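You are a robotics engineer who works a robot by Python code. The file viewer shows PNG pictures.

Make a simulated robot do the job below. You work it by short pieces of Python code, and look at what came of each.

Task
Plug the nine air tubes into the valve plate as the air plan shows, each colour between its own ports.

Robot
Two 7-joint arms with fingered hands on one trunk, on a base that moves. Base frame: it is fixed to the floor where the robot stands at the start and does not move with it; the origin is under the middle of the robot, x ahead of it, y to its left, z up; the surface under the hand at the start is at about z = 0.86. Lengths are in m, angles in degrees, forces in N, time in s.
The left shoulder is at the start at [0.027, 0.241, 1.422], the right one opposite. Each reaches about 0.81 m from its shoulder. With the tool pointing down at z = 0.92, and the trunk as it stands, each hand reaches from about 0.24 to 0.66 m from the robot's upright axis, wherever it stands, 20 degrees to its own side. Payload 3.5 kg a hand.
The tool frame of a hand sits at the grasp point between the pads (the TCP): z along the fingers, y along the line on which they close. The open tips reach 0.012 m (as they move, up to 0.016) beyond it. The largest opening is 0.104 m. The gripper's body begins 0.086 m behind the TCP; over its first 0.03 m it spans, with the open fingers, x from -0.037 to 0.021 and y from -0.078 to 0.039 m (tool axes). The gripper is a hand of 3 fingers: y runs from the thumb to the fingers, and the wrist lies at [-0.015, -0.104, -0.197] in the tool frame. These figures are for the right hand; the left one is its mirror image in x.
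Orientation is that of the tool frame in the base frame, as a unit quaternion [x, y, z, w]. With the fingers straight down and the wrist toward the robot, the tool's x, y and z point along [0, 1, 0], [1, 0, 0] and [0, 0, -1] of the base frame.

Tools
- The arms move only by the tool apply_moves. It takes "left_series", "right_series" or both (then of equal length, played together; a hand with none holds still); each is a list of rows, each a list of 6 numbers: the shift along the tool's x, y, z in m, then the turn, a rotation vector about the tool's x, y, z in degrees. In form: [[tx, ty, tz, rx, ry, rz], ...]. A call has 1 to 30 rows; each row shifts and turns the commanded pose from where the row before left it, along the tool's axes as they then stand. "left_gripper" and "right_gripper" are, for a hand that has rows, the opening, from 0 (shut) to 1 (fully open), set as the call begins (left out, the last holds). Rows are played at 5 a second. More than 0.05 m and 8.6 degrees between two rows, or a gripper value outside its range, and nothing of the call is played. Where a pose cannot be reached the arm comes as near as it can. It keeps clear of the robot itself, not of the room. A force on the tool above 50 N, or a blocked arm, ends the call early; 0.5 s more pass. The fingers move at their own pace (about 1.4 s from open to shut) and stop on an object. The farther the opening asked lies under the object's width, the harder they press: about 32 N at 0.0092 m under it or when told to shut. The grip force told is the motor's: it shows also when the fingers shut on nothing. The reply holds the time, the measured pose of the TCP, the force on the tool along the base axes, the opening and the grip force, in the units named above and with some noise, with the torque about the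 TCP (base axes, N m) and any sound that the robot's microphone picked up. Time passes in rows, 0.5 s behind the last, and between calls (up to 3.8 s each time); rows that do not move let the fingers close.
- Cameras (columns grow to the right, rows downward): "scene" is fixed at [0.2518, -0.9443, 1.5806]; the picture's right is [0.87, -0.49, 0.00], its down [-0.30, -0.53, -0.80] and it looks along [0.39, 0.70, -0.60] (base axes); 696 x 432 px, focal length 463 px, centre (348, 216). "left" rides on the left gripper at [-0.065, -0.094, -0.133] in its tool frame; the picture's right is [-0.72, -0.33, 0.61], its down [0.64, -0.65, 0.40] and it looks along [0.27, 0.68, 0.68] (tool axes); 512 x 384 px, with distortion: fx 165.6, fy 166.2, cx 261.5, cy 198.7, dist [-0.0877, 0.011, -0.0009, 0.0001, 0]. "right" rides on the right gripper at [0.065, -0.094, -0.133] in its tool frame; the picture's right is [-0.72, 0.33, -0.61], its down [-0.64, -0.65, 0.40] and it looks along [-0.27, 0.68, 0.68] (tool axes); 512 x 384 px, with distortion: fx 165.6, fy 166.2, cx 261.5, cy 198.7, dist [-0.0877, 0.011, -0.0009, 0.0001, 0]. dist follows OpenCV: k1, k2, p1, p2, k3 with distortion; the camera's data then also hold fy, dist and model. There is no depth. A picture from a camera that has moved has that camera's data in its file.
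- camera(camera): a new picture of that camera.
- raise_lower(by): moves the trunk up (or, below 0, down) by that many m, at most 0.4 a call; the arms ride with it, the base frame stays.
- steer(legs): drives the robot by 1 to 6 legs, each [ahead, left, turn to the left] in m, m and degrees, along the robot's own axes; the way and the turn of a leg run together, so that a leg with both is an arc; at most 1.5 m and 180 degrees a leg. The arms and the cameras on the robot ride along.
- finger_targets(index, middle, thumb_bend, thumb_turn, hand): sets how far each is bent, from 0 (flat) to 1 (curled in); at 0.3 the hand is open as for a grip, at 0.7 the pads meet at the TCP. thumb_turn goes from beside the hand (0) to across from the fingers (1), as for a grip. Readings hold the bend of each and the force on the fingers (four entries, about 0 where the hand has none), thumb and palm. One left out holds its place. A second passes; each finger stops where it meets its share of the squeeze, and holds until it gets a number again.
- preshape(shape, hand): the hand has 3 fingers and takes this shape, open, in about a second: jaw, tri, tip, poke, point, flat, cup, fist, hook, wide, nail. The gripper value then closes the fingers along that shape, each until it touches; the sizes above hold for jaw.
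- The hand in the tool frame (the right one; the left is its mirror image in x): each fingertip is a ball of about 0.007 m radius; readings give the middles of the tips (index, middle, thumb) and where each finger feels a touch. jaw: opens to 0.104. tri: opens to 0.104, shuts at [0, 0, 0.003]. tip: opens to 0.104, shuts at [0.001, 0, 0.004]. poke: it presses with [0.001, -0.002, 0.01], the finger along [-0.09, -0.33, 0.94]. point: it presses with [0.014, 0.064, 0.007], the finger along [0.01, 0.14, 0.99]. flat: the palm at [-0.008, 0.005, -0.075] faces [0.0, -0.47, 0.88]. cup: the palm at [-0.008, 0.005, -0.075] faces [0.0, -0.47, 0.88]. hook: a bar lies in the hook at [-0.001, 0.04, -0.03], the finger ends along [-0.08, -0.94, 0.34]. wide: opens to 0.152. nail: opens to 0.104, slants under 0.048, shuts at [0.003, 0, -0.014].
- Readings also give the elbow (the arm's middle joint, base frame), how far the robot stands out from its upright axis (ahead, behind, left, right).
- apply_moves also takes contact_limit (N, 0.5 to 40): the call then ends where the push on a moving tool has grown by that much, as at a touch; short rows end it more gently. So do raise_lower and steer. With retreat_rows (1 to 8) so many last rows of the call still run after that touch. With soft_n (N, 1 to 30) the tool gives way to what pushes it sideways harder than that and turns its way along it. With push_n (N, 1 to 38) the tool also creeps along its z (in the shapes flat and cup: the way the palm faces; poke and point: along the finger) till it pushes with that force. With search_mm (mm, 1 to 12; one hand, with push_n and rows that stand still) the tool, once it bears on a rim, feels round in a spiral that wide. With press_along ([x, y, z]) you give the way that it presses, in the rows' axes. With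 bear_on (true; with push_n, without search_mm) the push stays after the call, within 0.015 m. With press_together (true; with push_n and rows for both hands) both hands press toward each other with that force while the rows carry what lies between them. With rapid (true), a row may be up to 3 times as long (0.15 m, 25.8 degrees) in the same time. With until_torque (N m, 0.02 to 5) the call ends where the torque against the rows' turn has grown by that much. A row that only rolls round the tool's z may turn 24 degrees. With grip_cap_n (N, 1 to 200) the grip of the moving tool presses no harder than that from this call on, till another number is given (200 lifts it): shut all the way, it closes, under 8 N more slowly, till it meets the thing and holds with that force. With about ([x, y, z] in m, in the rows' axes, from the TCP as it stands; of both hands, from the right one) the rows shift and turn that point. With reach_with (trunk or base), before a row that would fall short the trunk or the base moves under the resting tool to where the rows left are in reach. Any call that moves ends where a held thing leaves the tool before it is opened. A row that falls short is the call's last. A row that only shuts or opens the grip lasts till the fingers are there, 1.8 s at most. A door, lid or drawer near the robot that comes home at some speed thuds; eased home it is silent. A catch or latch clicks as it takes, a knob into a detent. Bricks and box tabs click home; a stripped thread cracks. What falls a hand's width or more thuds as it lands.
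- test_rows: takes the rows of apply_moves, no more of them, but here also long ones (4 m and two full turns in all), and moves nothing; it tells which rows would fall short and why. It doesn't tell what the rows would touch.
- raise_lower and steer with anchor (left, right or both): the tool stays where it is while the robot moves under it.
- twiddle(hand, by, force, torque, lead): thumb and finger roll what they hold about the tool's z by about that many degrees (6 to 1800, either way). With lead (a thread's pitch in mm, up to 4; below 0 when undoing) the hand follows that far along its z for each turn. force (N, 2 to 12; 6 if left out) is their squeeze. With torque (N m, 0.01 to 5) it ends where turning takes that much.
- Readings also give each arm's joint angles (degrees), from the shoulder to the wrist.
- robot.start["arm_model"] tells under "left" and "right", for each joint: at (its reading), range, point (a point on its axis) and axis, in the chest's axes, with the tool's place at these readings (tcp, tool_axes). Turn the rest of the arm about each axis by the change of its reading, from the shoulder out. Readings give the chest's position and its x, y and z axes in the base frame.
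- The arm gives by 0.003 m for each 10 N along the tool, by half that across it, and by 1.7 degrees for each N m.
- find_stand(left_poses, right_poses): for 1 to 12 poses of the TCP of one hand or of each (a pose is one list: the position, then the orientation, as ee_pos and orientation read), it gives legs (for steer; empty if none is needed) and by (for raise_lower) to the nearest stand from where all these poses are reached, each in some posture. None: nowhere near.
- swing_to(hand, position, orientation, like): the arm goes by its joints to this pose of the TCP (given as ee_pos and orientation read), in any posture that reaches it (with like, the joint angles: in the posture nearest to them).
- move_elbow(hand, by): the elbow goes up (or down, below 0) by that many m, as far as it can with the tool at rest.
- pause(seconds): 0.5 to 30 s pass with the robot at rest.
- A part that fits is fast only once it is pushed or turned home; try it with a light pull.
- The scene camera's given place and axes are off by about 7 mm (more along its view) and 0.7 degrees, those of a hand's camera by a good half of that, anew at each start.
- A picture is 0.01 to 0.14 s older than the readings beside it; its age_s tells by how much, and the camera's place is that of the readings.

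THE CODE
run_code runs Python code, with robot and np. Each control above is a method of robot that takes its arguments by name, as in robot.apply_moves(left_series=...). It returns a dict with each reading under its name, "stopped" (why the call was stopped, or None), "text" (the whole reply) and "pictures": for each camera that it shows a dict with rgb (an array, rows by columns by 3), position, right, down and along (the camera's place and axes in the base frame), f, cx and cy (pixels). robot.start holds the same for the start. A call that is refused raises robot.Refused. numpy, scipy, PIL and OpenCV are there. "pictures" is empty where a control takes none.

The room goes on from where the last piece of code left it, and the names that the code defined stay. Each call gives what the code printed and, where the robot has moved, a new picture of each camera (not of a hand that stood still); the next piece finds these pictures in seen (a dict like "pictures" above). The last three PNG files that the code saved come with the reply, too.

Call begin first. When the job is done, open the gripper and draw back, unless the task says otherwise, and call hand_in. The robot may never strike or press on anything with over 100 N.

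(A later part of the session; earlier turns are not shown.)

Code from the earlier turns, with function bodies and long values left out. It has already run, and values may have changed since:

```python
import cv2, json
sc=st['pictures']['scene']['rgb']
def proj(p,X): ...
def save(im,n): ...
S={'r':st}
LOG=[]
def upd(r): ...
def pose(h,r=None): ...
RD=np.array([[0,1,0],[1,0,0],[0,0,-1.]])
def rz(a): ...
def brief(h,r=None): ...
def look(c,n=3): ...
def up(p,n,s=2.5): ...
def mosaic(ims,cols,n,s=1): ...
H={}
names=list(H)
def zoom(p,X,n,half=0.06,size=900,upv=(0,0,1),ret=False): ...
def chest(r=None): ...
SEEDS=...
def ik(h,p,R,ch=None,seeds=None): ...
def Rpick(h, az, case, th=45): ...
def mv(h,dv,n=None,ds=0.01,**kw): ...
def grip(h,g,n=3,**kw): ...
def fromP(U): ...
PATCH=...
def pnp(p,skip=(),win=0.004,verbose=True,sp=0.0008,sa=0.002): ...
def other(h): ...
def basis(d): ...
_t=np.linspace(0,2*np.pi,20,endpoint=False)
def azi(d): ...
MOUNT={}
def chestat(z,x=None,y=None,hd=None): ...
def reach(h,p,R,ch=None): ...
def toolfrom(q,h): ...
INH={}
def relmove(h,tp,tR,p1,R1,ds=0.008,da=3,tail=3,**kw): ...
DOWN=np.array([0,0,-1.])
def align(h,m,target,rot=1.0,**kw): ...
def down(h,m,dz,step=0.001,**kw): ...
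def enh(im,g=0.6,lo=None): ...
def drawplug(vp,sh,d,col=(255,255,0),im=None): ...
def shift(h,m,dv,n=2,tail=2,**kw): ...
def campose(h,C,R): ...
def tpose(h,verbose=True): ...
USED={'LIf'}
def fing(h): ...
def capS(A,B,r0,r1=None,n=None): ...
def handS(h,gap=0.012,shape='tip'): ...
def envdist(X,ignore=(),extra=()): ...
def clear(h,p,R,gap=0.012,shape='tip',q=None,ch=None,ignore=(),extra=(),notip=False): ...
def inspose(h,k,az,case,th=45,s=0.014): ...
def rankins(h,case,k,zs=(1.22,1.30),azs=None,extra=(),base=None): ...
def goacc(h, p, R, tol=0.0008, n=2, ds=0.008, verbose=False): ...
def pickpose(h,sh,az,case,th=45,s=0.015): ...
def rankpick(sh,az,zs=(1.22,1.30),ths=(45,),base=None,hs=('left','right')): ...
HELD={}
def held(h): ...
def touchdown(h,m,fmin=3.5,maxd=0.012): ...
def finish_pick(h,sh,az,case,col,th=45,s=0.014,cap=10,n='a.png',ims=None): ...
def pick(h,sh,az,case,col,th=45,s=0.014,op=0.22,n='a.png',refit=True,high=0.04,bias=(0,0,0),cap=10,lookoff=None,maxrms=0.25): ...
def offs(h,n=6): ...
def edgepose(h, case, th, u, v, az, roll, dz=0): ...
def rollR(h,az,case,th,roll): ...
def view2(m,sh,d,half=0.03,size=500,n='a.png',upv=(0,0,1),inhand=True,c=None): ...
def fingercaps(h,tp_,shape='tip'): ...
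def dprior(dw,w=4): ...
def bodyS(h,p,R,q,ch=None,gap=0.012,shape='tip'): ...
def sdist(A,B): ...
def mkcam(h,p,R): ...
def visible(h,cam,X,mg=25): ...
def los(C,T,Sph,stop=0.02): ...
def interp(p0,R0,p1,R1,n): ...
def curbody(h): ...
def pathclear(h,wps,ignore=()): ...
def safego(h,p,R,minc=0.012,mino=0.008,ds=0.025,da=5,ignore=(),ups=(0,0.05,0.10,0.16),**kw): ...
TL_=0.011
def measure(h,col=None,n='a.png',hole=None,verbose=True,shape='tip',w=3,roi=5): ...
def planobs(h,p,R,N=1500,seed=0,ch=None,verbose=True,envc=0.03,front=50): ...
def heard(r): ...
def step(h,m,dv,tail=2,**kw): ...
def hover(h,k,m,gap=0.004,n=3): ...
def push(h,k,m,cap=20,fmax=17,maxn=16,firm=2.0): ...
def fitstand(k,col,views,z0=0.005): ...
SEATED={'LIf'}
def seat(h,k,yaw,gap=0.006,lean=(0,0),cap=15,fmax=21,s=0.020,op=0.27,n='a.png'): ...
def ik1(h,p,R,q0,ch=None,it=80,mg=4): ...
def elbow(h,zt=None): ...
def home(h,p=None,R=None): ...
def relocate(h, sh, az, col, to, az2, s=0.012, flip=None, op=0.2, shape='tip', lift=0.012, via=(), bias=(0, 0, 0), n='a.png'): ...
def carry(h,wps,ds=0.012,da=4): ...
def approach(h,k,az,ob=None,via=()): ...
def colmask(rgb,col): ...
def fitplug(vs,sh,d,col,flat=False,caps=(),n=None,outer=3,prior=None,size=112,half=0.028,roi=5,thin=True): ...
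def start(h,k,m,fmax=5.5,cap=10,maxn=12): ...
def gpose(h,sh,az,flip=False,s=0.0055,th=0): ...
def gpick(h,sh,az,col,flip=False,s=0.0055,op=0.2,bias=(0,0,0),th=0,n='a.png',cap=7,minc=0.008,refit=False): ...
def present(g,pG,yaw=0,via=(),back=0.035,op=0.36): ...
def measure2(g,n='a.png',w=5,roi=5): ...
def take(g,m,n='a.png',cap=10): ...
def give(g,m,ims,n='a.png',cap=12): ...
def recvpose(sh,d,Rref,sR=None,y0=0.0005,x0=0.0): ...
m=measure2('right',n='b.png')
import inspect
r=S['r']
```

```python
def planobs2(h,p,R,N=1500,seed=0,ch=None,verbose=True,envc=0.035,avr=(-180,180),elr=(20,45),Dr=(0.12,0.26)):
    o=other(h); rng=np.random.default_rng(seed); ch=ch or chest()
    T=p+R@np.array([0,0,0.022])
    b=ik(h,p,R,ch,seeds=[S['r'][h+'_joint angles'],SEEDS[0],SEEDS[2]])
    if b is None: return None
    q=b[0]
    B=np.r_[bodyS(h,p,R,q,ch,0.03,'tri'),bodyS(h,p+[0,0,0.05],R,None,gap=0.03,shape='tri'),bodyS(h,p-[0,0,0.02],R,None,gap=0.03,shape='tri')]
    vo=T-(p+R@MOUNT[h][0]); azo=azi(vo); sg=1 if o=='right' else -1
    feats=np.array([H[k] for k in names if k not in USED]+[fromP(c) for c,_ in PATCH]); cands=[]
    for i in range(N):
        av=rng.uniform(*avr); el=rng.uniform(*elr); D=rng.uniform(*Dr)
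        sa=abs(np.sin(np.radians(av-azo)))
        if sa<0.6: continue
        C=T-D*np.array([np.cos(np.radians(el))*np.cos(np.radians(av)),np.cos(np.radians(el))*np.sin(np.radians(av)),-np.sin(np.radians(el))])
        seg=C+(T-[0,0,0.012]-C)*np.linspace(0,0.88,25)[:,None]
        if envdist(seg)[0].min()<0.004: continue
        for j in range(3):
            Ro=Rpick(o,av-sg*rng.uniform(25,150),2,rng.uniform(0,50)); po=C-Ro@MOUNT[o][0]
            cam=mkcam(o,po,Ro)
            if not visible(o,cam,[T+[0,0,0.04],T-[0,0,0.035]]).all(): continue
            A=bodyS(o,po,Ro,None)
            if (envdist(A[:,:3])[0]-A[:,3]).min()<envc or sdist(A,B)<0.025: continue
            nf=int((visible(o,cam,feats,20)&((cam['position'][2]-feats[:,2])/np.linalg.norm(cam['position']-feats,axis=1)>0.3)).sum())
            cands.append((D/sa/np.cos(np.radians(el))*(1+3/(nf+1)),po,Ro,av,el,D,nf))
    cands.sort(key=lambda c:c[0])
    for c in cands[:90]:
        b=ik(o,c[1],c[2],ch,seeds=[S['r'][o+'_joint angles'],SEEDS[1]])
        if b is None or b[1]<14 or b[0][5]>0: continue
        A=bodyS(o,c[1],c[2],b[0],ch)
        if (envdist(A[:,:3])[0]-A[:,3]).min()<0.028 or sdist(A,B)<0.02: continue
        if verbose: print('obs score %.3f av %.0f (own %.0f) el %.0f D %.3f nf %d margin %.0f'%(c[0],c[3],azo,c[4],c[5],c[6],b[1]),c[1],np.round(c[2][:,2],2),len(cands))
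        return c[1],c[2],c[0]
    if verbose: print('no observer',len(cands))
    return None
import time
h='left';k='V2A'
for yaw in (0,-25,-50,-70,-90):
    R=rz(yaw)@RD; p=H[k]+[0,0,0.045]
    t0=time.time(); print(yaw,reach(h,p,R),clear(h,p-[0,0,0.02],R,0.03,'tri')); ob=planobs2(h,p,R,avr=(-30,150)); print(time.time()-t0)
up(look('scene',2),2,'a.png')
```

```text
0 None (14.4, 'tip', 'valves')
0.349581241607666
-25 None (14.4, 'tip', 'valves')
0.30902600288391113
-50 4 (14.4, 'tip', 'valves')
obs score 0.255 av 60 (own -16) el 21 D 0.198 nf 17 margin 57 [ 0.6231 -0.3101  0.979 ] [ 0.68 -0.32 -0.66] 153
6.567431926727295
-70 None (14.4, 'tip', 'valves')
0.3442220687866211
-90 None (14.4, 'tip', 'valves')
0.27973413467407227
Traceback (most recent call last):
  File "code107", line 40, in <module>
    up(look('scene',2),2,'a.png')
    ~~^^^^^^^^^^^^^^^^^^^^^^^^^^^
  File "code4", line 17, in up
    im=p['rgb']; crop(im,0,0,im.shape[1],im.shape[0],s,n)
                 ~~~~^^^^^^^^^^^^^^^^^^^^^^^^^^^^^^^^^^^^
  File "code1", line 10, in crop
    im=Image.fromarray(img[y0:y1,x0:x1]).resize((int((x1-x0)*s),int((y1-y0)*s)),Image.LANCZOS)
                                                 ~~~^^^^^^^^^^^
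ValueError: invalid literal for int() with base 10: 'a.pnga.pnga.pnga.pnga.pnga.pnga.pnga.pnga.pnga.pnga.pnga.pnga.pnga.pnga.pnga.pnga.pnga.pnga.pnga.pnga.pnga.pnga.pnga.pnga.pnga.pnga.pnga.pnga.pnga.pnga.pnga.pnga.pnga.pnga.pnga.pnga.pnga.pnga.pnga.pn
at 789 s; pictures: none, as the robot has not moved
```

```python
def rr(h,p,R,ch):
    b=ik(h,p,R,ch,seeds=[SEEDS[0],SEEDS[1],SEEDS[2]]); 
    return -1 if b is None else int(b[1])
k='V2A'
for z,x,y in [(1.30,0,0),(1.2,0,0),(1.12,0,0),(1.30,0.06,0),(1.2,0.06,0),(1.2,0.06,-0.1),(1.3,0.06,-0.1),(1.2,0,-0.1)]:
    ch=chestat(z,x,y,0)
    print((z,x,y),'L',[rr('left',H[k]+[0,0,0.022],rz(yaw)@RD,ch) for yaw in(0,-25,-50,-75,-100)],[rr('left',H[k]+[0,0,0.09],rz(yaw)@RD,ch) for yaw in(0,-25,-50,-75,-100)],'R',[rr('right',H[k]+[0,0,0.022],rz(yaw)@RD,ch) for yaw in(-50,-25,0,25,50,75)])
up(look('scene',2),'a.png',2)
```

```text
(1.3, 0, 0) L [-1, -1, -1, -1, -1] [-1, 4, 6, -1, -1] R [14, 23, 37, 48, 63, 44]
(1.2, 0, 0) L [-1, 8, 10, 6, -1] [-1, 8, 11, 7, -1] R [15, 15, 30, 37, 48, 38]
(1.12, 0, 0) L [-1, 10, 13, 12, -1] [-1, 9, 13, 10, -1] R [16, 20, 23, 31, 37, 46]
(1.3, 0.06, 0) L [-1, 8, 12, 9, -1] [-1, 10, 14, 12, -1] R [11, 17, 31, 37, 45, 47]
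(1.2, 0.06, 0) L [4, 11, 16, 15, 8] [4, 12, 16, 16, 9] R [15, 15, 19, 23, 32, 40]
(1.2, 0.06, -0.1) L [12, 27, 32, 32, 28] [21, 27, 33, 33, 29] R [-1, 18, 19, 27, 33, 41]
(1.3, 0.06, -0.1) L [18, 25, 29, 28, 21] [19, 27, 30, 30, 24] R [6, 14, 26, 40, 47, 55]
(1.2, 0, -0.1) L [19, 25, 28, 26, 18] [20, 26, 29, 27, 19] R [15, 10, 25, 39, 47, 54]
at 789 s; pictures: a.png
```

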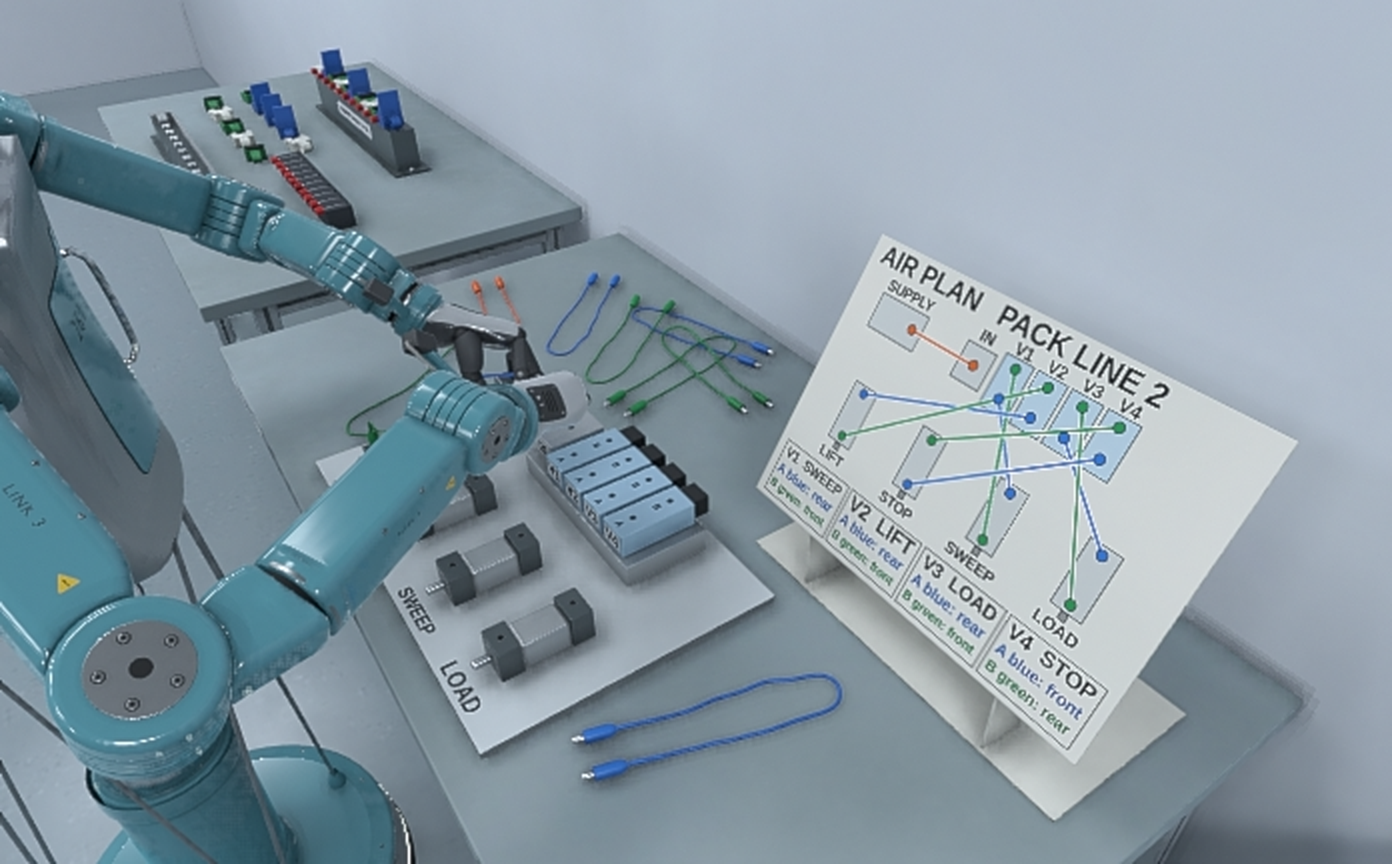

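```python
p,R=pose('right')
safego('right',[0.48,-0.33,1.10],R)
r=upd(robot.steer(legs=[[0.02,-0.10,0]],anchor='both')); print(r['stopped'],r['robot x, y, heading'],r['left_ee_pos'],r['right_ee_pos'],fing('left'))
r=upd(robot.raise_lower(by=-0.06,anchor='both')); print(r['stopped'],r['chest position'],r['left_ee_pos'],r['right_ee_pos'],fing('left'))
print(brief('left')); print(brief('right')); print(r['left_elbow'],r['right_elbow'])
m=tpose('left'); m=tpose('right')
```

```text
None [0.0226, -0.098, -0.0] [0.4845, -0.1408, 1.0092] [0.4805, -0.3306, 1.0991] tips=[[-0.0089, 0.0037, 0.0043], [0.0088, 0.0055, 0.0044], [0.0004, -0.0131, 0.0027]] ff=[4.5, 7.1, 0.1, 0.0, 7.8, 0.0] g=8.0 w=0.0031 F=[-0.1, 0.3, 0.0]
None [0.0555, -0.0996, 1.2452] [0.4847, -0.1401, 1.0103] [0.4794, -0.3315, 1.0985] tips=[[-0.0089, 0.0037, 0.0043], [0.0088, 0.0055, 0.0044], [0.0004, -0.0131, 0.0027]] ff=[4.2, 7.8, 0.0, 0.0, 7.9, 0.0] g=8.5 w=0.003 F=[0.4, -0.2, 0.6]
left p=[ 0.4847 -0.1401  1.0103] F=[0.4, -0.2, 0.6] w=0.003 g=8.5 q=[61.5, 30.6, -72.2, 118.2, 28.0, -60.0, 101.7] stop=None
right p=[ 0.4794 -0.3315  1.0985] F=[-0.4, -0.5, -0.4] w=0.0234 g=0.1 q=[31.2, 72.2, -19.7, 121.7, 86.5, -48.5, 51.1] stop=None
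[0.3088, 0.2702, 1.1] [0.1392, -0.6242, 1.166]
pnp left 15/15 res 0.11 tcp shift mm [-0.67 -1.07  0.3 ] rot [-0.03 -0.02 -0.01]
pnp right 26/26 res 0.10 tcp shift mm [ 1.41  1.55 -0.45] rot [-0.    0.02  0.03]
at 795 s; pictures: scene, right
```

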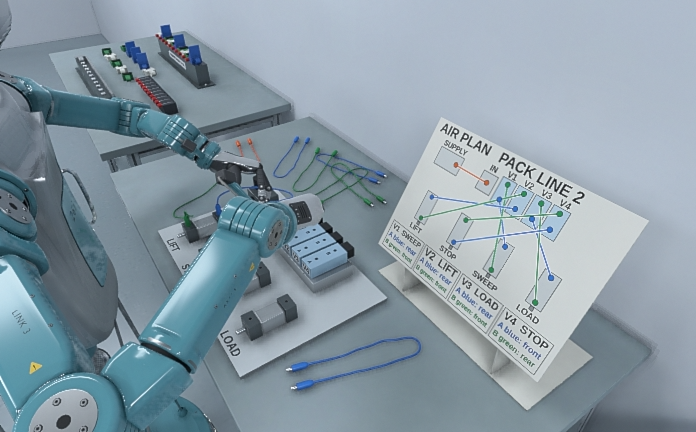

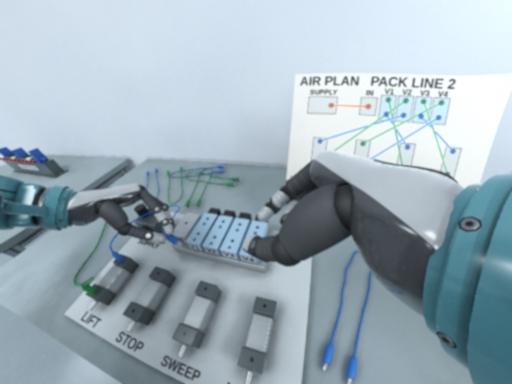

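```python
h='left';k='V2A'; yaw=-50
R=rz(yaw)@RD; p=H[k]+[0,0,0.055]
ob=planobs2(h,H[k]+[0,0,0.045],R,avr=(-30,150))
carry(h,[(p+[0,0,0.03],R),(p,R)])
safego('right',ob[0],ob[1])
INH[h]=(np.array([0.001,-0.003,0.026]),np.array([0,0,1.]))
m=measure(h,hole=k,shape='tri')
print(fing(h))
```

```text
obs score 0.255 av 60 (own -16) el 21 D 0.198 nf 17 margin 39 [ 0.6231 -0.3101  0.979 ] [ 0.68 -0.32 -0.66] 153
carried [6.0, 9.9, 0.1, 0.1, 8.3, 0.0] [0.0, -0.5, -0.2]
pnp 17 16 d [ 0.038 -0.011 -0.999] rms 0.159 inhand [ 3.5 -2.9 26.7] [0.015 0.03  0.999] ('tip-hole mm', array([ 0.2,  4.9, 17.4]))
tips=[[-0.0093, 0.0016, 0.0039], [0.0088, 0.0066, 0.0042], [0.0004, -0.0144, 0.0032]] ff=[7.1, 10.0, 0.0, 0.0, 9.2, 0.1] g=8.4 w=0.0006 F=[0.3, 0.6, 1.1]
at 805 s; pictures: scene, right, left, a.png
```

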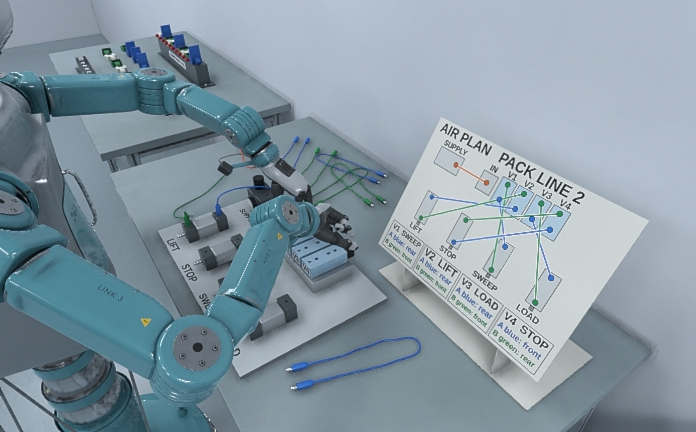

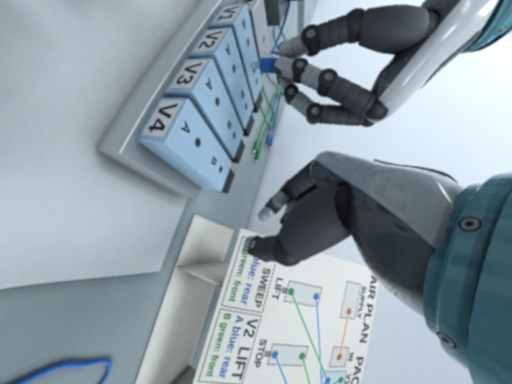

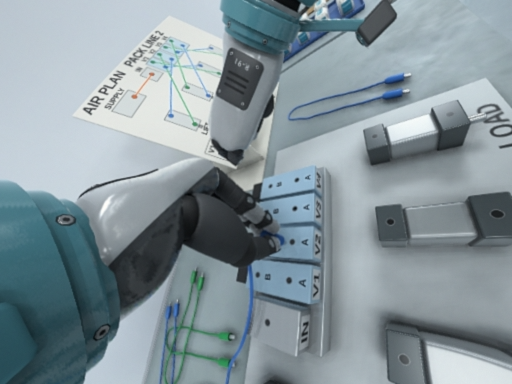

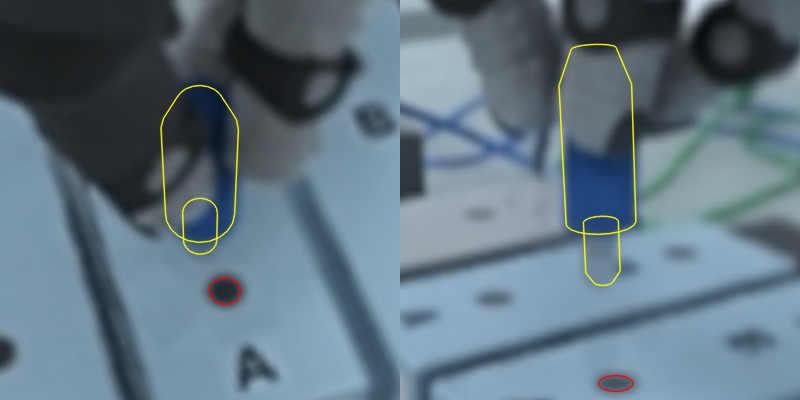

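```python
def circ(h):
    P=np.array(S['r'][h+'_fingertips'])[:,:2]; A=2*(P[1:]-P[0]); b=(P[1:]**2).sum(1)-(P[0]**2).sum(); c=np.linalg.solve(A,b); return c,np.linalg.norm(P[0]-c)
align(h,m,H[k]+[0,0,0.004],rot=0.7)
m=measure(h,hole=k,shape='tri',w=5,roi=4)
print(circ(h),fing(h),S['r'][h+'_touch'])
mosaic(m['ims']+[enh(zoom(q,m['sh']+[0,0,-0.004],None,0.022,400)['rgb']) for q in(m['qa'],m['qb'])],2,'a.png')
```

```text
pnp 11 14 d [ 0.041  0.016 -0.999] rms 0.142 inhand [ 2.7 -2.5 26.7] [0.053 0.034 0.998] ('tip-hole mm', array([-0.4, -0.5,  3.3]))
(array([ 0.0016, -0.0027]), np.float64(0.011751959554796396)) tips=[[-0.0093, 0.0016, 0.0039], [0.0088, 0.0066, 0.0042], [0.0004, -0.0144, 0.0032]] ff=[7.0, 10.0, 0.0, 0.0, 9.2, 0.0] g=8.8 w=0.0007 F=[-0.4, 0.1, 0.1] [[-0.0047, 0.0004, 0.003], [0.0042, 0.0032, 0.0049], [0.001, -0.0093, 0.0028]]
at 806 s; pictures: scene, left, a.png
```

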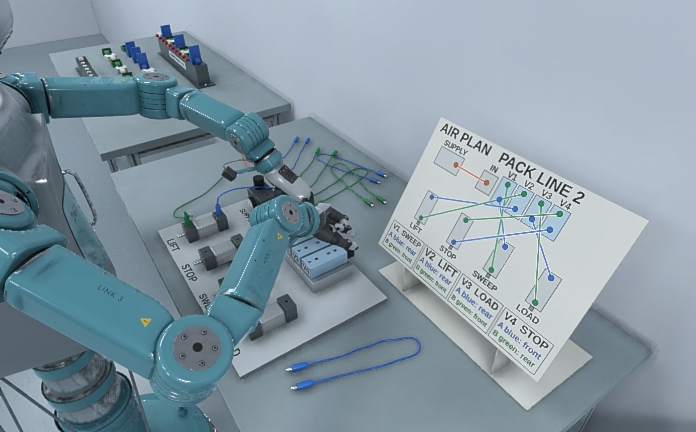

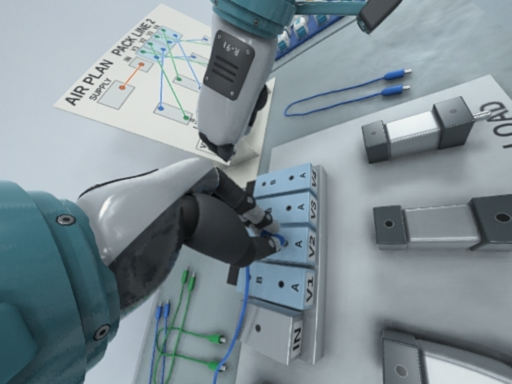

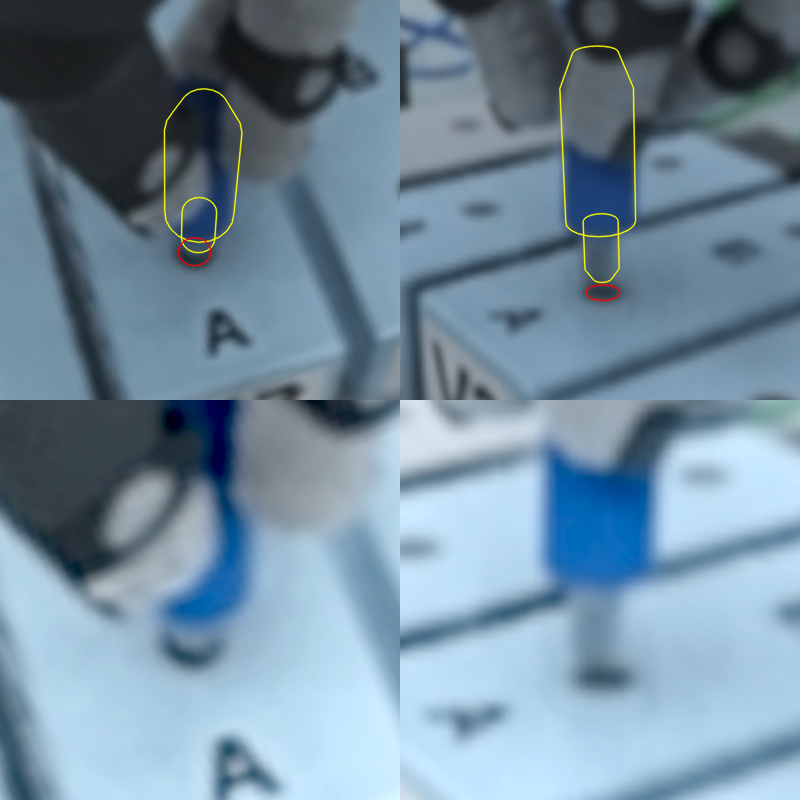

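```python
def tpush(h,k,m,cap=15,fmax=22,n='a.png',rimf=6):
    # tripod-held plug hovering over port k: push until snap
    s0,d0=INH[h]; tipT=s0+TL_*d0; hist=[]; ok=False; rim=False
    ax=m['tp']+np.r_[(H[k]-m['tip'])[:2],0]; z0=m['tp'][2]-(m['tip'][2]-H[k][2])   # tool place with the tip at the mouth
    r=S['r']; mm=m; ims=list(m['ims'])
    for i in range(16):
        if i>0: mm=tpose(h,False)
        e=mm['tp']-np.r_[ax[:2],z0]; F=np.array(r[h+'_force'])
        hist.append('%s F%s'%(np.round(e*1e3,1).tolist(),np.round(F,1).tolist()))
        if i>0 and any('snap' in x for x in heard(r)): ok=True; break
        if (i>0 and r['stopped']) or F[2]>fmax or e[2]<-0.0165: break
        if F[2]>rimf and e[2]>-0.0035: rim=True; break
        el=np.linalg.norm(e[:2])
        lat=-0.6*e[:2]*(el>0.0006)*(mm['qa']['npnp']>=4)*(1 if e[2]>-0.004 else 0.5)+0.00012*F[:2]*(np.linalg.norm(F[:2])>1.8)
        r=step(h,mm,np.r_[np.clip(lat,-0.002,0.002),-0.0025],tail=1,**({'grip_cap_n':cap,h+'_gripper':0.0} if i==0 else {}))
    print(' | '.join(hist)); print('SNAP' if ok else ('RIM' if rim else 'no snap'),fing(h))
    F=S['r'][h+'_force'][2]
    ims+=[zoom(q,H[k]+[0,0,0.012],None,0.034,400)['rgb'] for q in(mm['qa'],look(other(h),2))]; mosaic(ims,4,n)
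    step(h,mm,[0,0,min(0.009,max(0,F-1.5)*0.00045)],tail=1)
    if ok: USED.add(k); SEATED.add(k)
    return ok,rim,mm
def release(h,mm,op=0.27,up_=0.06):
    grip(h,op,4,grip_cap_n=200); HELD.pop(h,None)
    shift(h,mm,[0,0,up_],n=5,tail=1)
ok,rim,mm=tpush(h,k,m)
```

```text
[-0.4, -0.5, 3.3] F[-0.4, 0.1, 0.1] | [-0.4, -0.4, 1.9] F[0.0, 0.4, 0.9] | [-0.2, -0.5, -1.2] F[0.5, -0.1, 0.0] | [-0.1, -0.6, -2.4] F[0.5, 0.0, 1.9] | [-0.3, -0.6, -4.0] F[-0.4, -1.0, 3.0] | [-0.1, 0.1, -5.5] F[-1.3, 0.9, 5.0] | [-0.1, -0.2, -5.9] F[-1.5, 0.5, 8.3] | [1.5, 0.6, -6.8] F[0.3, 1.2, 11.7] | [-0.8, 1.4, -11.4] F[-1.1, 4.0, 7.8] | [-0.8, 2.1, -13.7] F[-1.2, 3.8, 9.0] | [-0.4, 2.1, -14.9] F[-1.3, 5.5, 11.1] | [-0.7, 1.0, -23.5] F[-1.0, -0.2, -0.3]
no snap tips=[[-0.0078, -0.0031, 0.002], [0.0092, 0.0014, 0.0032], [0.0012, -0.0038, 0.0004]] ff=[0.0, 0.0, 0.0, 0.1, 0.1, 0.0] g=7.7 w=0.0 F=[-1.0, -0.2, -0.3]
at 815 s; pictures: scene, left, a.png
```

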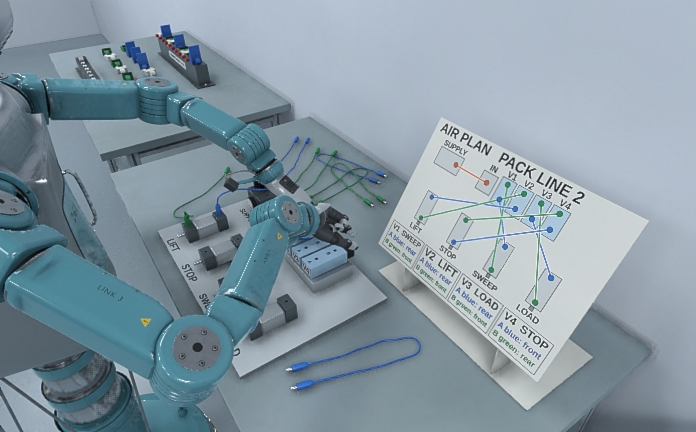

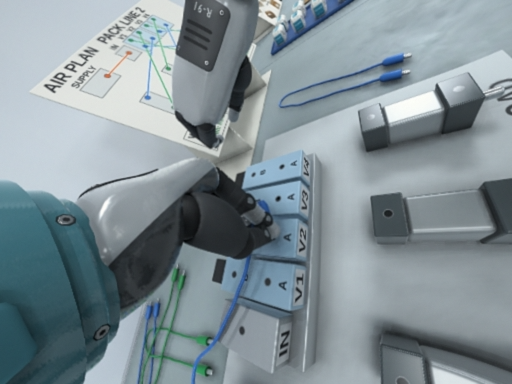

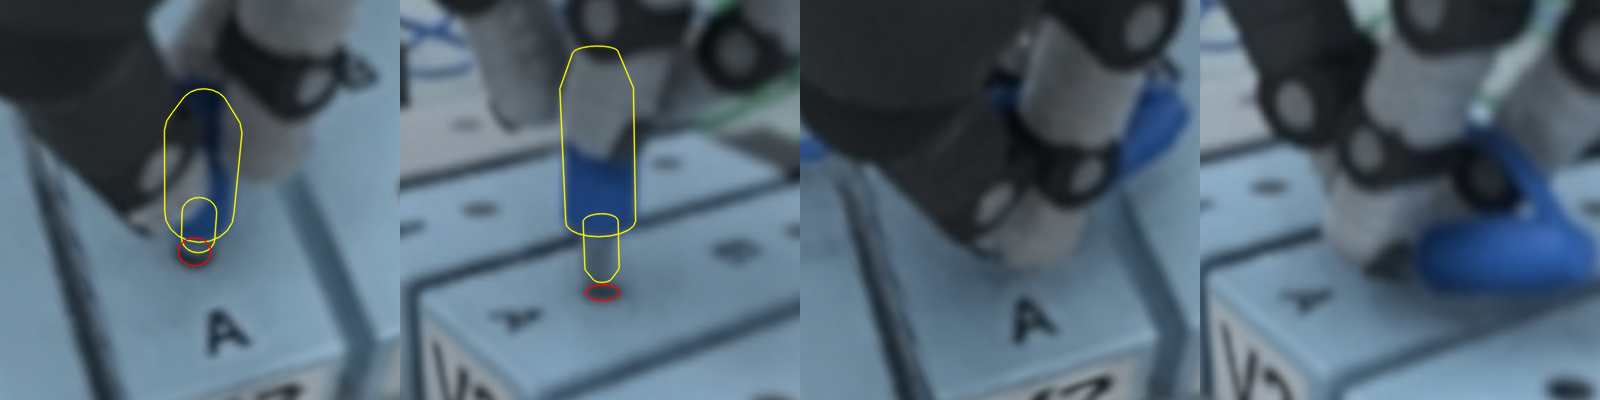

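```python
L=[l for l in LOG[-90:] if 'left_fingertips' in l]
last=None
for l in L:
    key=(tuple(l['left_ee_pos']),)
    if l['time']<805.5: continue
    if last is not None and l['time']-last<0.25: continue
    last=l['time']
    print(l['time'],np.round((np.array(l['left_ee_pos'])-H['V2A'])*1e3,1),l['left_force'],np.round(np.array(l['left_fingertips'])*1e3,1).tolist(),l['left_finger forces'][:2],l['left_finger forces'][4],np.round(np.array([t or [0,0,0] for t in l.get('left_touch',[])])*1e3,1).tolist(),l['left_wrist_torque'])
qa=tpose('left')['qa']; qb=tpose('right')['qa']
mosaic([zoom(q,H[k]+[0.01,-0.01,0.012],None,0.06,700)['rgb'] for q in(qa,qb)],2,'a.png')
```

```text
806.2 [-0.5 -4.8 41.4] [-0.4, 0.1, 0.1] [[-9.3, 1.6, 3.9], [8.8, 6.6, 4.2], [0.4, -14.4, 3.2]] [7.0, 10.0] 9.2 [[-4.7, 0.4, 3.0], [4.2, 3.2, 4.9], [1.0, -9.3, 2.8]] [0.01, -0.02, 0.02]
806.9 [ 0.7 -5.  39.4] [0.0, 0.4, 0.9] [[-9.3, 1.6, 3.9], [9.2, 5.9, 3.5], [0.4, -14.4, 3.2]] [4.8, 7.3] 9.8 [[-3.3, 0.0, 3.2], [6.3, 3.3, 4.5], [1.0, -8.3, 3.6]] [0.02, -0.03, -0.01]
807.4 [ 1.1 -5.3 36. ] [0.5, -0.1, 0.0] [[-9.3, 1.6, 3.9], [10.4, 5.9, 4.0], [0.2, -13.6, 2.2]] [5.0, 7.3] 9.7 [[-3.8, -0.2, 3.1], [6.0, 2.8, 4.9], [1.4, -7.5, 3.1]] [-0.01, 0.04, 0.03]
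808.3 [ 0.4 -4.8 36.1] [0.5, 0.0, 1.9] [[-9.3, 1.6, 3.9], [9.2, 6.6, 4.1], [0.2, -13.6, 2.2]] [6.9, 10.6] 11.8 [[-4.3, 0.2, 2.8], [6.2, 3.4, 6.3], [1.4, -7.8, 3.4]] [0.02, -0.03, 0.01]
809.0 [ 0.9 -4.7 32.6] [-0.4, -1.0, 3.0] [[-9.5, 1.6, 2.9], [10.1, 6.7, 4.9], [-0.2, -11.4, 2.6]] [5.5, 9.4] 13.1 [[-3.3, 0.3, 3.2], [7.7, 2.0, 3.9], [2.1, -7.0, 2.8]] [0.0, -0.01, -0.02]
809.5 [ 0.6 -4.3 32.3] [-1.3, 0.9, 5.0] [[-7.9, -1.5, 2.2], [12.2, 6.0, 4.4], [-0.1, -10.0, 1.7]] [5.5, 10.5] 13.5 [[-3.7, -0.7, 2.2], [7.9, 4.3, 2.9], [0.9, -4.9, 2.0]] [0.0, 0.0, -0.01]
810.0 [ 0.7 -4.6 31.9] [-1.5, 0.5, 8.3] [[-7.9, -1.5, 2.2], [12.2, 6.0, 4.4], [-0.1, -10.0, 1.7]] [5.7, 11.4] 15.4 [[-3.3, -1.1, 1.8], [8.2, 4.3, 3.4], [0.4, -4.6, 1.6]] [0.06, -0.02, 0.03]
810.9 [ 2.9 -5.4 30.3] [0.3, 1.2, 11.7] [[-8.4, -2.1, 2.0], [7.9, 8.9, 5.2], [0.4, -9.9, 2.2]] [12.0, 20.8] 15.9 [[-4.7, -0.8, 2.2], [6.1, 6.3, 3.3], [1.7, -5.0, 2.0]] [0.0, -0.08, 0.04]
811.8 [ 1.3 -3.5 24.5] [-1.1, 4.0, 7.8] [[-7.9, -3.8, 2.3], [9.7, 0.7, 1.2], [1.2, -3.3, 0.4]] [0.1, 7.5] 11.8 [[0.0, 0.0, 0.0], [4.6, 5.0, -1.1], [0.1, -1.4, 1.4]] [-0.02, -0.01, 0.03]
812.3 [ 0.2 -2.5 23.6] [-1.2, 3.8, 9.0] [[-6.2, -4.9, 0.4], [10.2, -1.1, 1.8], [0.6, -3.6, 0.1]] [0.1, 1.6] 14.1 [[0.0, 0.0, 0.0], [3.6, 12.1, -4.7], [-0.3, -2.5, 1.7]] [-0.05, 0.01, -0.01]
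812.8 [ 1.2 -3.4 23.1] [-1.3, 5.5, 11.1] [[-6.2, -4.9, 0.4], [10.2, -1.1, 1.8], [0.6, -3.6, 0.1]] [13.8, 4.3] 17.0 [[-5.7, 0.2, 1.0], [4.2, 12.4, -6.1], [-0.7, -2.7, 0.6]] [-0.03, 0.01, 0.02]
813.8 [-0.1 -2.9 15. ] [-1.0, -0.2, -0.3] [[-7.8, -3.1, 2.0], [9.2, 1.4, 3.2], [1.2, -3.8, 0.4]] [0.0, 0.0] 0.1 [] [-0.01, 0.02, 0.0]
814.7 [ 0.3 -2.8 15.1] [0.5, 0.8, 0.7] [[-7.8, -3.2, 1.9], [9.3, -0.7, 3.2], [0.0, -2.5, 1.0]] [0.0, 0.0] 0.0 [] [0.01, -0.01, 0.0]
pnp left 10/10 res 0.05 tcp shift mm [-0.47  1.   -0.29] rot [ 0.02 -0.01 -0.01]
pnp right 12/12 res 0.10 tcp shift mm [1.64 1.19 0.78] rot [ 0.09 -0.12 -0.  ]
at 815 s; pictures: a.png
```

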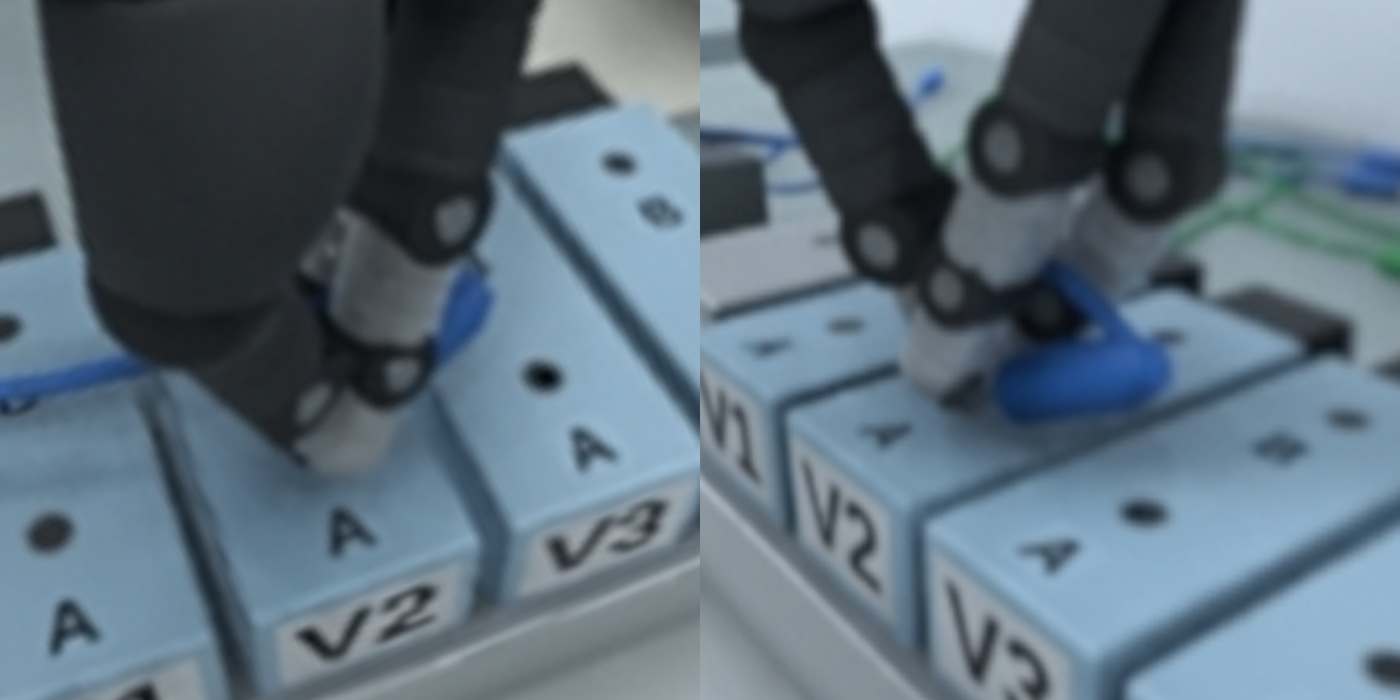

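```python
idx=[i for i,l in enumerate(LOG) if any('snap' in x for x in heard(l))]; print(idx,[LOG[i]['time'] for i in idx])
def circ2(P):
    P=np.array(P)[:,:2]; A=2*(P[1:]-P[0]); b=(P[1:]**2).sum(1)-(P[0]**2).sum(); c=np.linalg.solve(A,b); return np.round(np.r_[c,np.linalg.norm(P[0]-c)]*1e3,1)
for i,kk in zip(idx,['LIf','LIr']):
    t1=LOG[i]['time']; last=None
    for l in LOG[max(0,i-60):i+2]:
        if l['time']<t1-8: continue
        if last is not None and l['time']-last<0.25: continue
        last=l['time']
        hh=min(('left','right'),key=lambda h_:np.linalg.norm(np.array(l[h_+'_ee_pos'])-H[kk]))
        print(hh,l['time'],np.round((np.array(l[hh+'_ee_pos'])-H[kk])*1e3,1),l[hh+'_force'],np.round(np.array(l[hh+'_fingertips'])*1e3,1).tolist(),circ2(l[hh+'_fingertips']),l[hh+'_finger forces'][:2],l[hh+'_finger forces'][4],heard(l))
    print()
```

```text
[174, 370] [365.1, 612.7]
left 357.3 [ 1.1  0.1 20.2] [0.3, 1.0, 0.0] [[-9.0, 23.3, 4.5], [9.8, 21.7, 3.6], [0.1, -23.3, 2.9]] [-1.5  0.6 23.9] [0.1, 0.0] 0.1 []
left 358.2 [ 2.4 -1.8 23.3] [-0.1, 0.0, -0.4] [[-9.0, 23.3, 4.5], [9.8, 21.7, 3.6], [0.1, -23.3, 2.9]] [-1.5  0.6 23.9] [0.0, 0.1] 0.0 []
left 360.4 [ 2.1 -1.3 23.1] [-0.7, 2.1, 0.4] [[-10.2, 9.5, 5.2], [10.7, 0.1, 1.3], [-0.1, -10.0, 2.9]] [-1.1  1.9 11.9] [6.6, 1.4] 9.7 []
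left 361.8 [ 2.6 -1.9 22.9] [-0.8, 1.6, 3.7] [[-10.2, 9.5, 5.2], [8.9, -0.6, 2.0], [0.8, -10.0, 2.6]] [-2.5  1.  11.5] [10.2, 5.6] 15.7 []
left 362.9 [ 2.9 -1.9 22.7] [-2.6, 3.4, 9.8] [[-10.2, 9.5, 5.2], [8.9, -0.6, 2.0], [0.2, -8.8, 3.2]] [-1.9  2.1 11.1] [10.7, 5.2] 17.2 []
left 364.0 [ 3.  -0.6 22.3] [-2.5, 2.1, 10.7] [[-10.2, 9.5, 5.2], [8.9, -0.6, 2.0], [0.2, -8.8, 3.2]] [-1.9  2.1 11.1] [10.9, 5.5] 16.8 []
left 365.1 [ 3.2 -0.8 17.8] [-0.8, 2.4, 13.9] [[-10.2, 9.5, 5.2], [8.9, -0.6, 2.0], [0.2, -8.8, 3.2]] [-1.9  2.1 11.1] [10.5, 6.6] 18.0 ['heard: snap']
left 366.2 [ 2.5 -0.2 17.8] [-0.6, 4.0, 17.5] [[-9.9, 8.4, 5.6], [9.0, -1.4, 1.5], [0.5, -9.9, 3.1]] [-1.8  0.9 11. ] [11.0, 7.0] 19.4 []

left 604.7 [ 5.5 -1.8 42.4] [-0.3, -0.4, -0.3] [[-7.4, 21.6, 3.3], [9.3, 20.3, 4.1], [-0.3, -21.8, 2.1]] [-0.6  0.4 22.2] [0.0, 0.1] 0.0 []
left 605.8 [ 5.2 -2.9 30.3] [0.2, 0.5, -0.6] [[-7.4, 21.6, 3.3], [9.3, 20.3, 4.1], [-0.3, -21.8, 2.1]] [-0.6  0.4 22.2] [0.0, 0.0] 0.0 []
left 607.8 [ 5.1 -2.8 30.3] [-0.4, 0.1, 0.0] [[-9.0, 7.7, 4.7], [8.8, 8.8, 4.4], [0.3, -10.9, 3.1]] [ 0.4  0.8 11.7] [4.9, 4.9] 7.6 []
left 608.4 [ 4.7 -1.5 30. ] [0.6, -0.2, -0.7] [[-10.2, 6.2, 3.1], [8.8, 8.8, 4.4], [-1.4, -10.0, 2.7]] [ 0.1  1.3 11.4] [6.0, 7.4] 12.9 []
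left 608.9 [ 1.8 -1.1 30.8] [1.5, -0.4, 0.0] [[-10.2, 6.2, 3.1], [8.8, 8.8, 4.4], [-1.4, -10.0, 2.7]] [ 0.1  1.3 11.4] [6.2, 8.3] 12.9 []
left 609.5 [ 2.4 -0.6 30. ] [1.0, -0.5, 4.2] [[-10.2, 6.2, 3.1], [8.8, 8.8, 4.4], [-1.4, -10.0, 2.7]] [ 0.1  1.3 11.4] [6.5, 8.5] 13.6 []
left 610.0 [ 2.2 -0.8 29. ] [0.2, -0.1, 5.8] [[-8.7, 5.6, 3.8], [8.8, 8.8, 4.4], [-1.4, -10.0, 2.7]] [ 1.2  0.7 11.1] [9.1, 10.1] 14.3 []
left 610.5 [ 1.9 -1.4 26.9] [-0.9, -1.3, 10.8] [[-7.8, 6.2, 4.4], [9.9, 6.7, 4.2], [-1.4, -10.0, 2.7]] [ 1.2  0.4 10.7] [12.9, 12.4] 15.3 []
left 611.1 [ 1.8 -1.6 26.3] [-0.8, -0.3, 14.4] [[-7.8, 6.2, 4.4], [10.3, 6.6, 3.0], [-1.4, -10.0, 2.7]] [ 1.4  0.5 10.8] [13.2, 12.4] 16.6 []
left 611.7 [ 1.5 -2.3 24.4] [-1.4, -0.7, 17.4] [[-7.8, 6.2, 4.4], [10.3, 6.6, 3.0], [-1.4, -10.0, 2.7]] [ 1.4  0.5 10.8] [13.8, 12.6] 16.8 []
left 612.1 [ 1.9 -1.1 22.8] [-3.2, -0.9, 20.7] [[-7.8, 6.2, 4.4], [10.3, 6.6, 3.0], [-1.4, -10.0, 2.7]] [ 1.4  0.5 10.8] [14.3, 12.7] 17.6 []
left 612.7 [ 0.3  0.2 20.9] [-3.3, -1.2, 18.8] [[-7.8, 6.2, 4.4], [10.3, 6.6, 3.0], [-1.4, -10.0, 2.7]] [ 1.4  0.5 10.8] [15.4, 12.5] 16.8 ['heard: snap']
left 613.1 [ 1.4  0.  21.5] [-2.0, -2.9, 5.8] [[-7.7, 7.5, 5.2], [9.4, 7.4, 4.1], [-1.4, -10.0, 2.7]] [ 0.8  0.7 10.9] [13.9, 12.2] 13.2 []
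at 815 s; pictures: none, as the robot has not moved
```

```python
mv('left',[0,0,0.025],ds=0.005); grip('left',0.0,2)
print(fing('left'))
qa=tpose('left')['qa']; qb=tpose('right')['qa']
mosaic([zoom(q,H[k]+[0.01,-0.01,0.02],None,0.06,600)['rgb'] for q in(qa,qb)],2,'a.png')
```

```text
tips=[[-0.0078, -0.0032, 0.0019], [0.0077, -0.0014, 0.0029], [0.0, -0.0025, 0.001]] ff=[0.0, 0.0, 0.0, 0.0, 0.0, 0.0] g=14.3 w=0.0 F=[0.8, 0.3, -0.2]
pnp left 12/15 res 0.13 tcp shift mm [-0.97  0.38 -0.15] rot [0.09 0.06 0.06]
pnp right 15/15 res 0.11 tcp shift mm [1.56 1.15 0.75] rot [ 0.1  -0.15 -0.06]
at 820 s; pictures: scene, left, a.png
```

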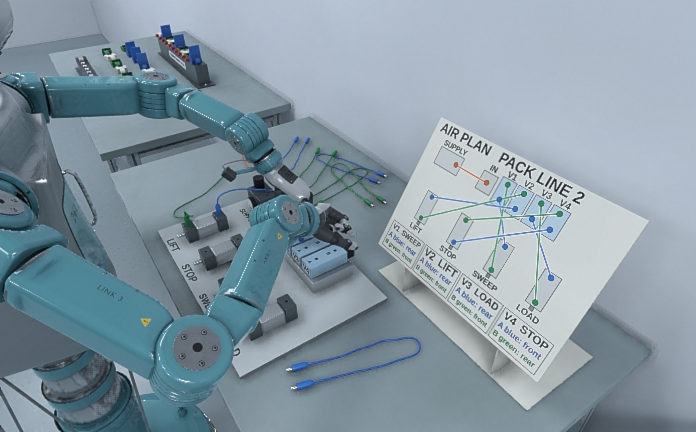

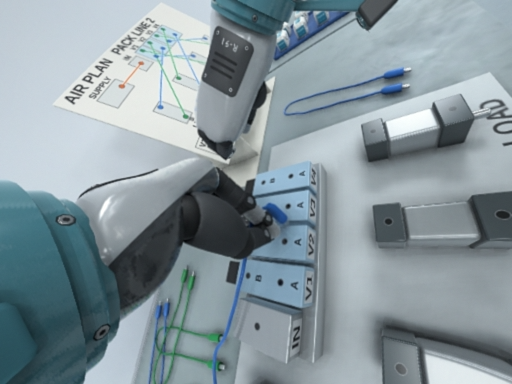

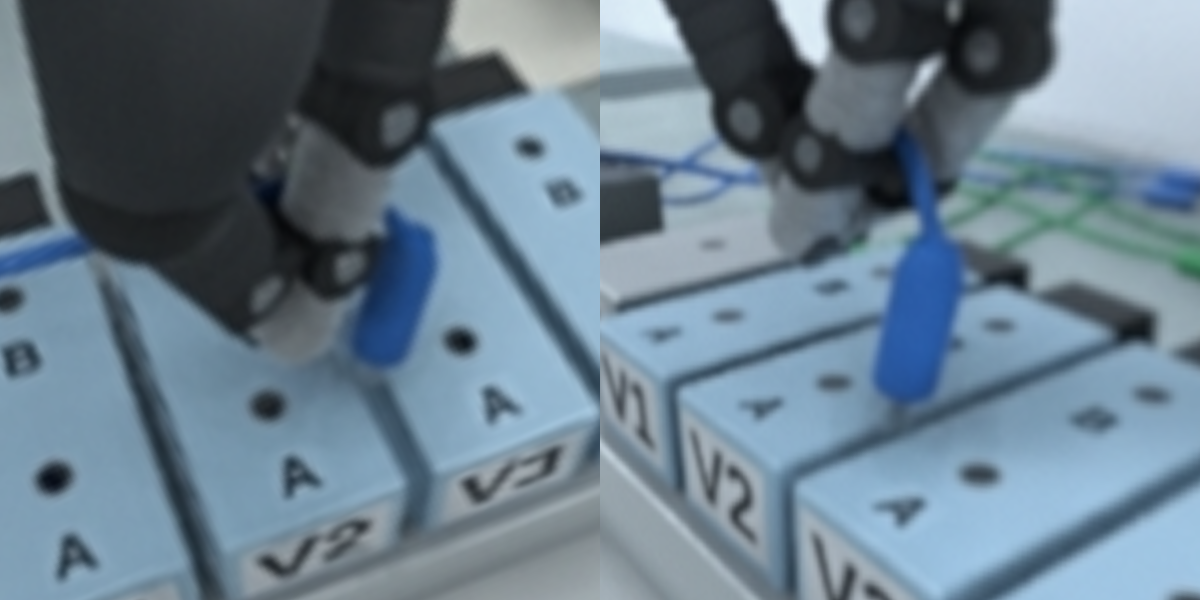

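```python
mv('left',[0,0,0.008],ds=0.004); grip('left',0.0,4)
def mfree(sh,d,col,k=None,roi=7,n='a.png'):
    qa,_=pnp(look('left'),verbose=False); qb,_=pnp(look('right'),verbose=False); caps=[]; TT={}
    for h_,q in(('left',qa),('right',qb)):
        tp,tR=toolfrom(q,h_); TT[h_]=dict(tp=tp,tR=tR,qa=q); caps+=[(tp+tR@A,tp+tR@B,r) for A,B,r in fingercaps(h_,S['r'][h_+'_fingertips'],S['r'][h_+'_shape'])]
    sh,d,rms,ims=fitplug([qa,qb],sh,d,col,caps=caps,roi=roi)
    tip=sh+TL_*d; print('sh',np.round(sh,4),'d',np.round(d,3),'rms %.2f'%rms,('tip-hole',np.round((tip-H[k])*1e3,1)) if k else '')
    if k:
        ims=[]
        for q in(qa,qb):
            vp=zoom(q,sh-0.006*d,None,0.036,400); im=drawplug(vp,sh,d)
            c=H[k]+0.003*np.stack([np.cos(_t),np.sin(_t),0*_t],1)
            cv2.polylines(im,[(proj(vp,c)*16).astype(np.int32)],True,(255,0,0),1,cv2.LINE_AA,4); ims.append(im)
    if n: mosaic(ims,2,n)
    return dict(sh=sh,d=d,tip=tip,rms=rms,ims=ims,**TT)
mf=mfree(H[k]+[0.006,-0.021,0.016],DOWN,'b',k,roi=10)
```

```text
sh [ 0.5548 -0.204   0.9355] d [-0.005 -0.022 -1.   ] rms 0.09 ('tip-hole', array([  3.9, -29.2,   4.1]))
at 828 s; pictures: scene, left, a.png
```

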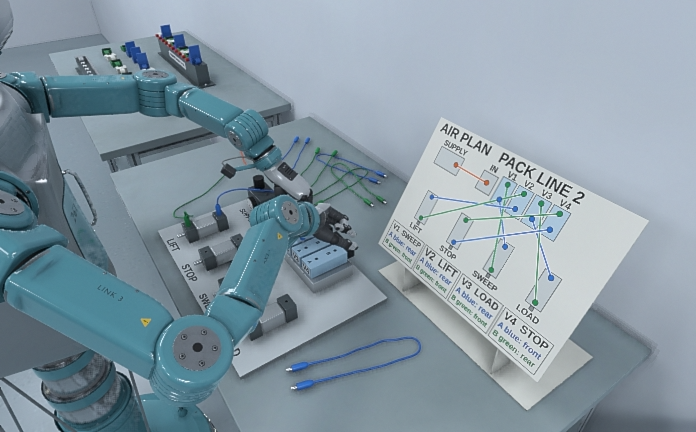

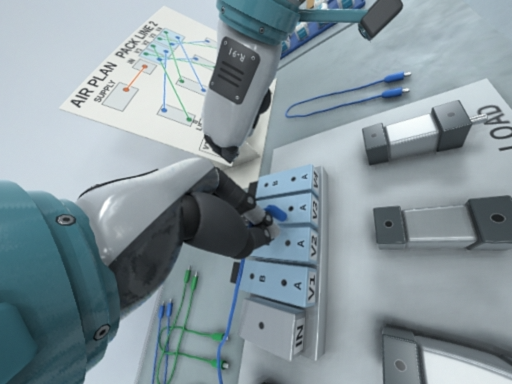

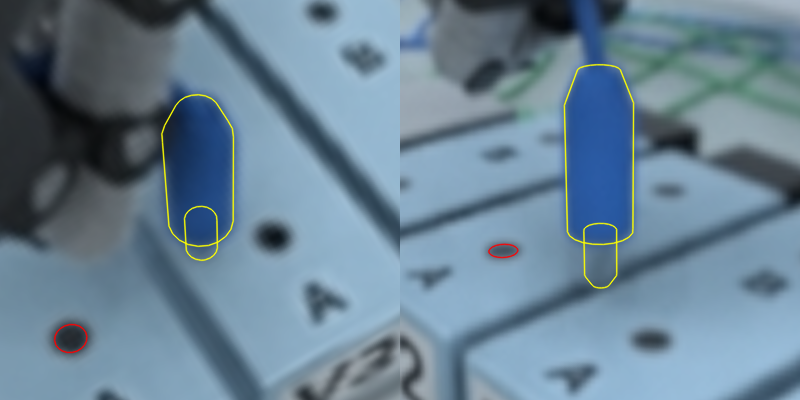

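```python
for i in range(4):
    e=mf['tip']-H[k]-[0,0,0.003]
    if np.linalg.norm(e[:2])<0.0006: break
    shift('left',mf['left'],-e,n=max(2,int(np.linalg.norm(e)/0.004)),tail=6)
    mf=mfree(mf['sh']-e,mf['d'],'b',k,roi=6)
```

```text
shift None [0.5468, -0.1498, 0.9658] tips=[[-0.0078, -0.0032, 0.0019], [0.0077, -0.0014, 0.0029], [0.0, -0.0025, 0.001]] ff=[0.1, 0.0, 0.0, 0.1, 0.1, 0.0] g=14.9 w=0.0 F=[1.1, -1.5, -1.2] []
sh [ 0.551  -0.1745  0.9352] d [ 0.008 -0.006 -1.   ] rms 0.11 ('tip-hole', array([0.2, 0.5, 3.8]))
at 837 s; pictures: scene, left, a.png
```

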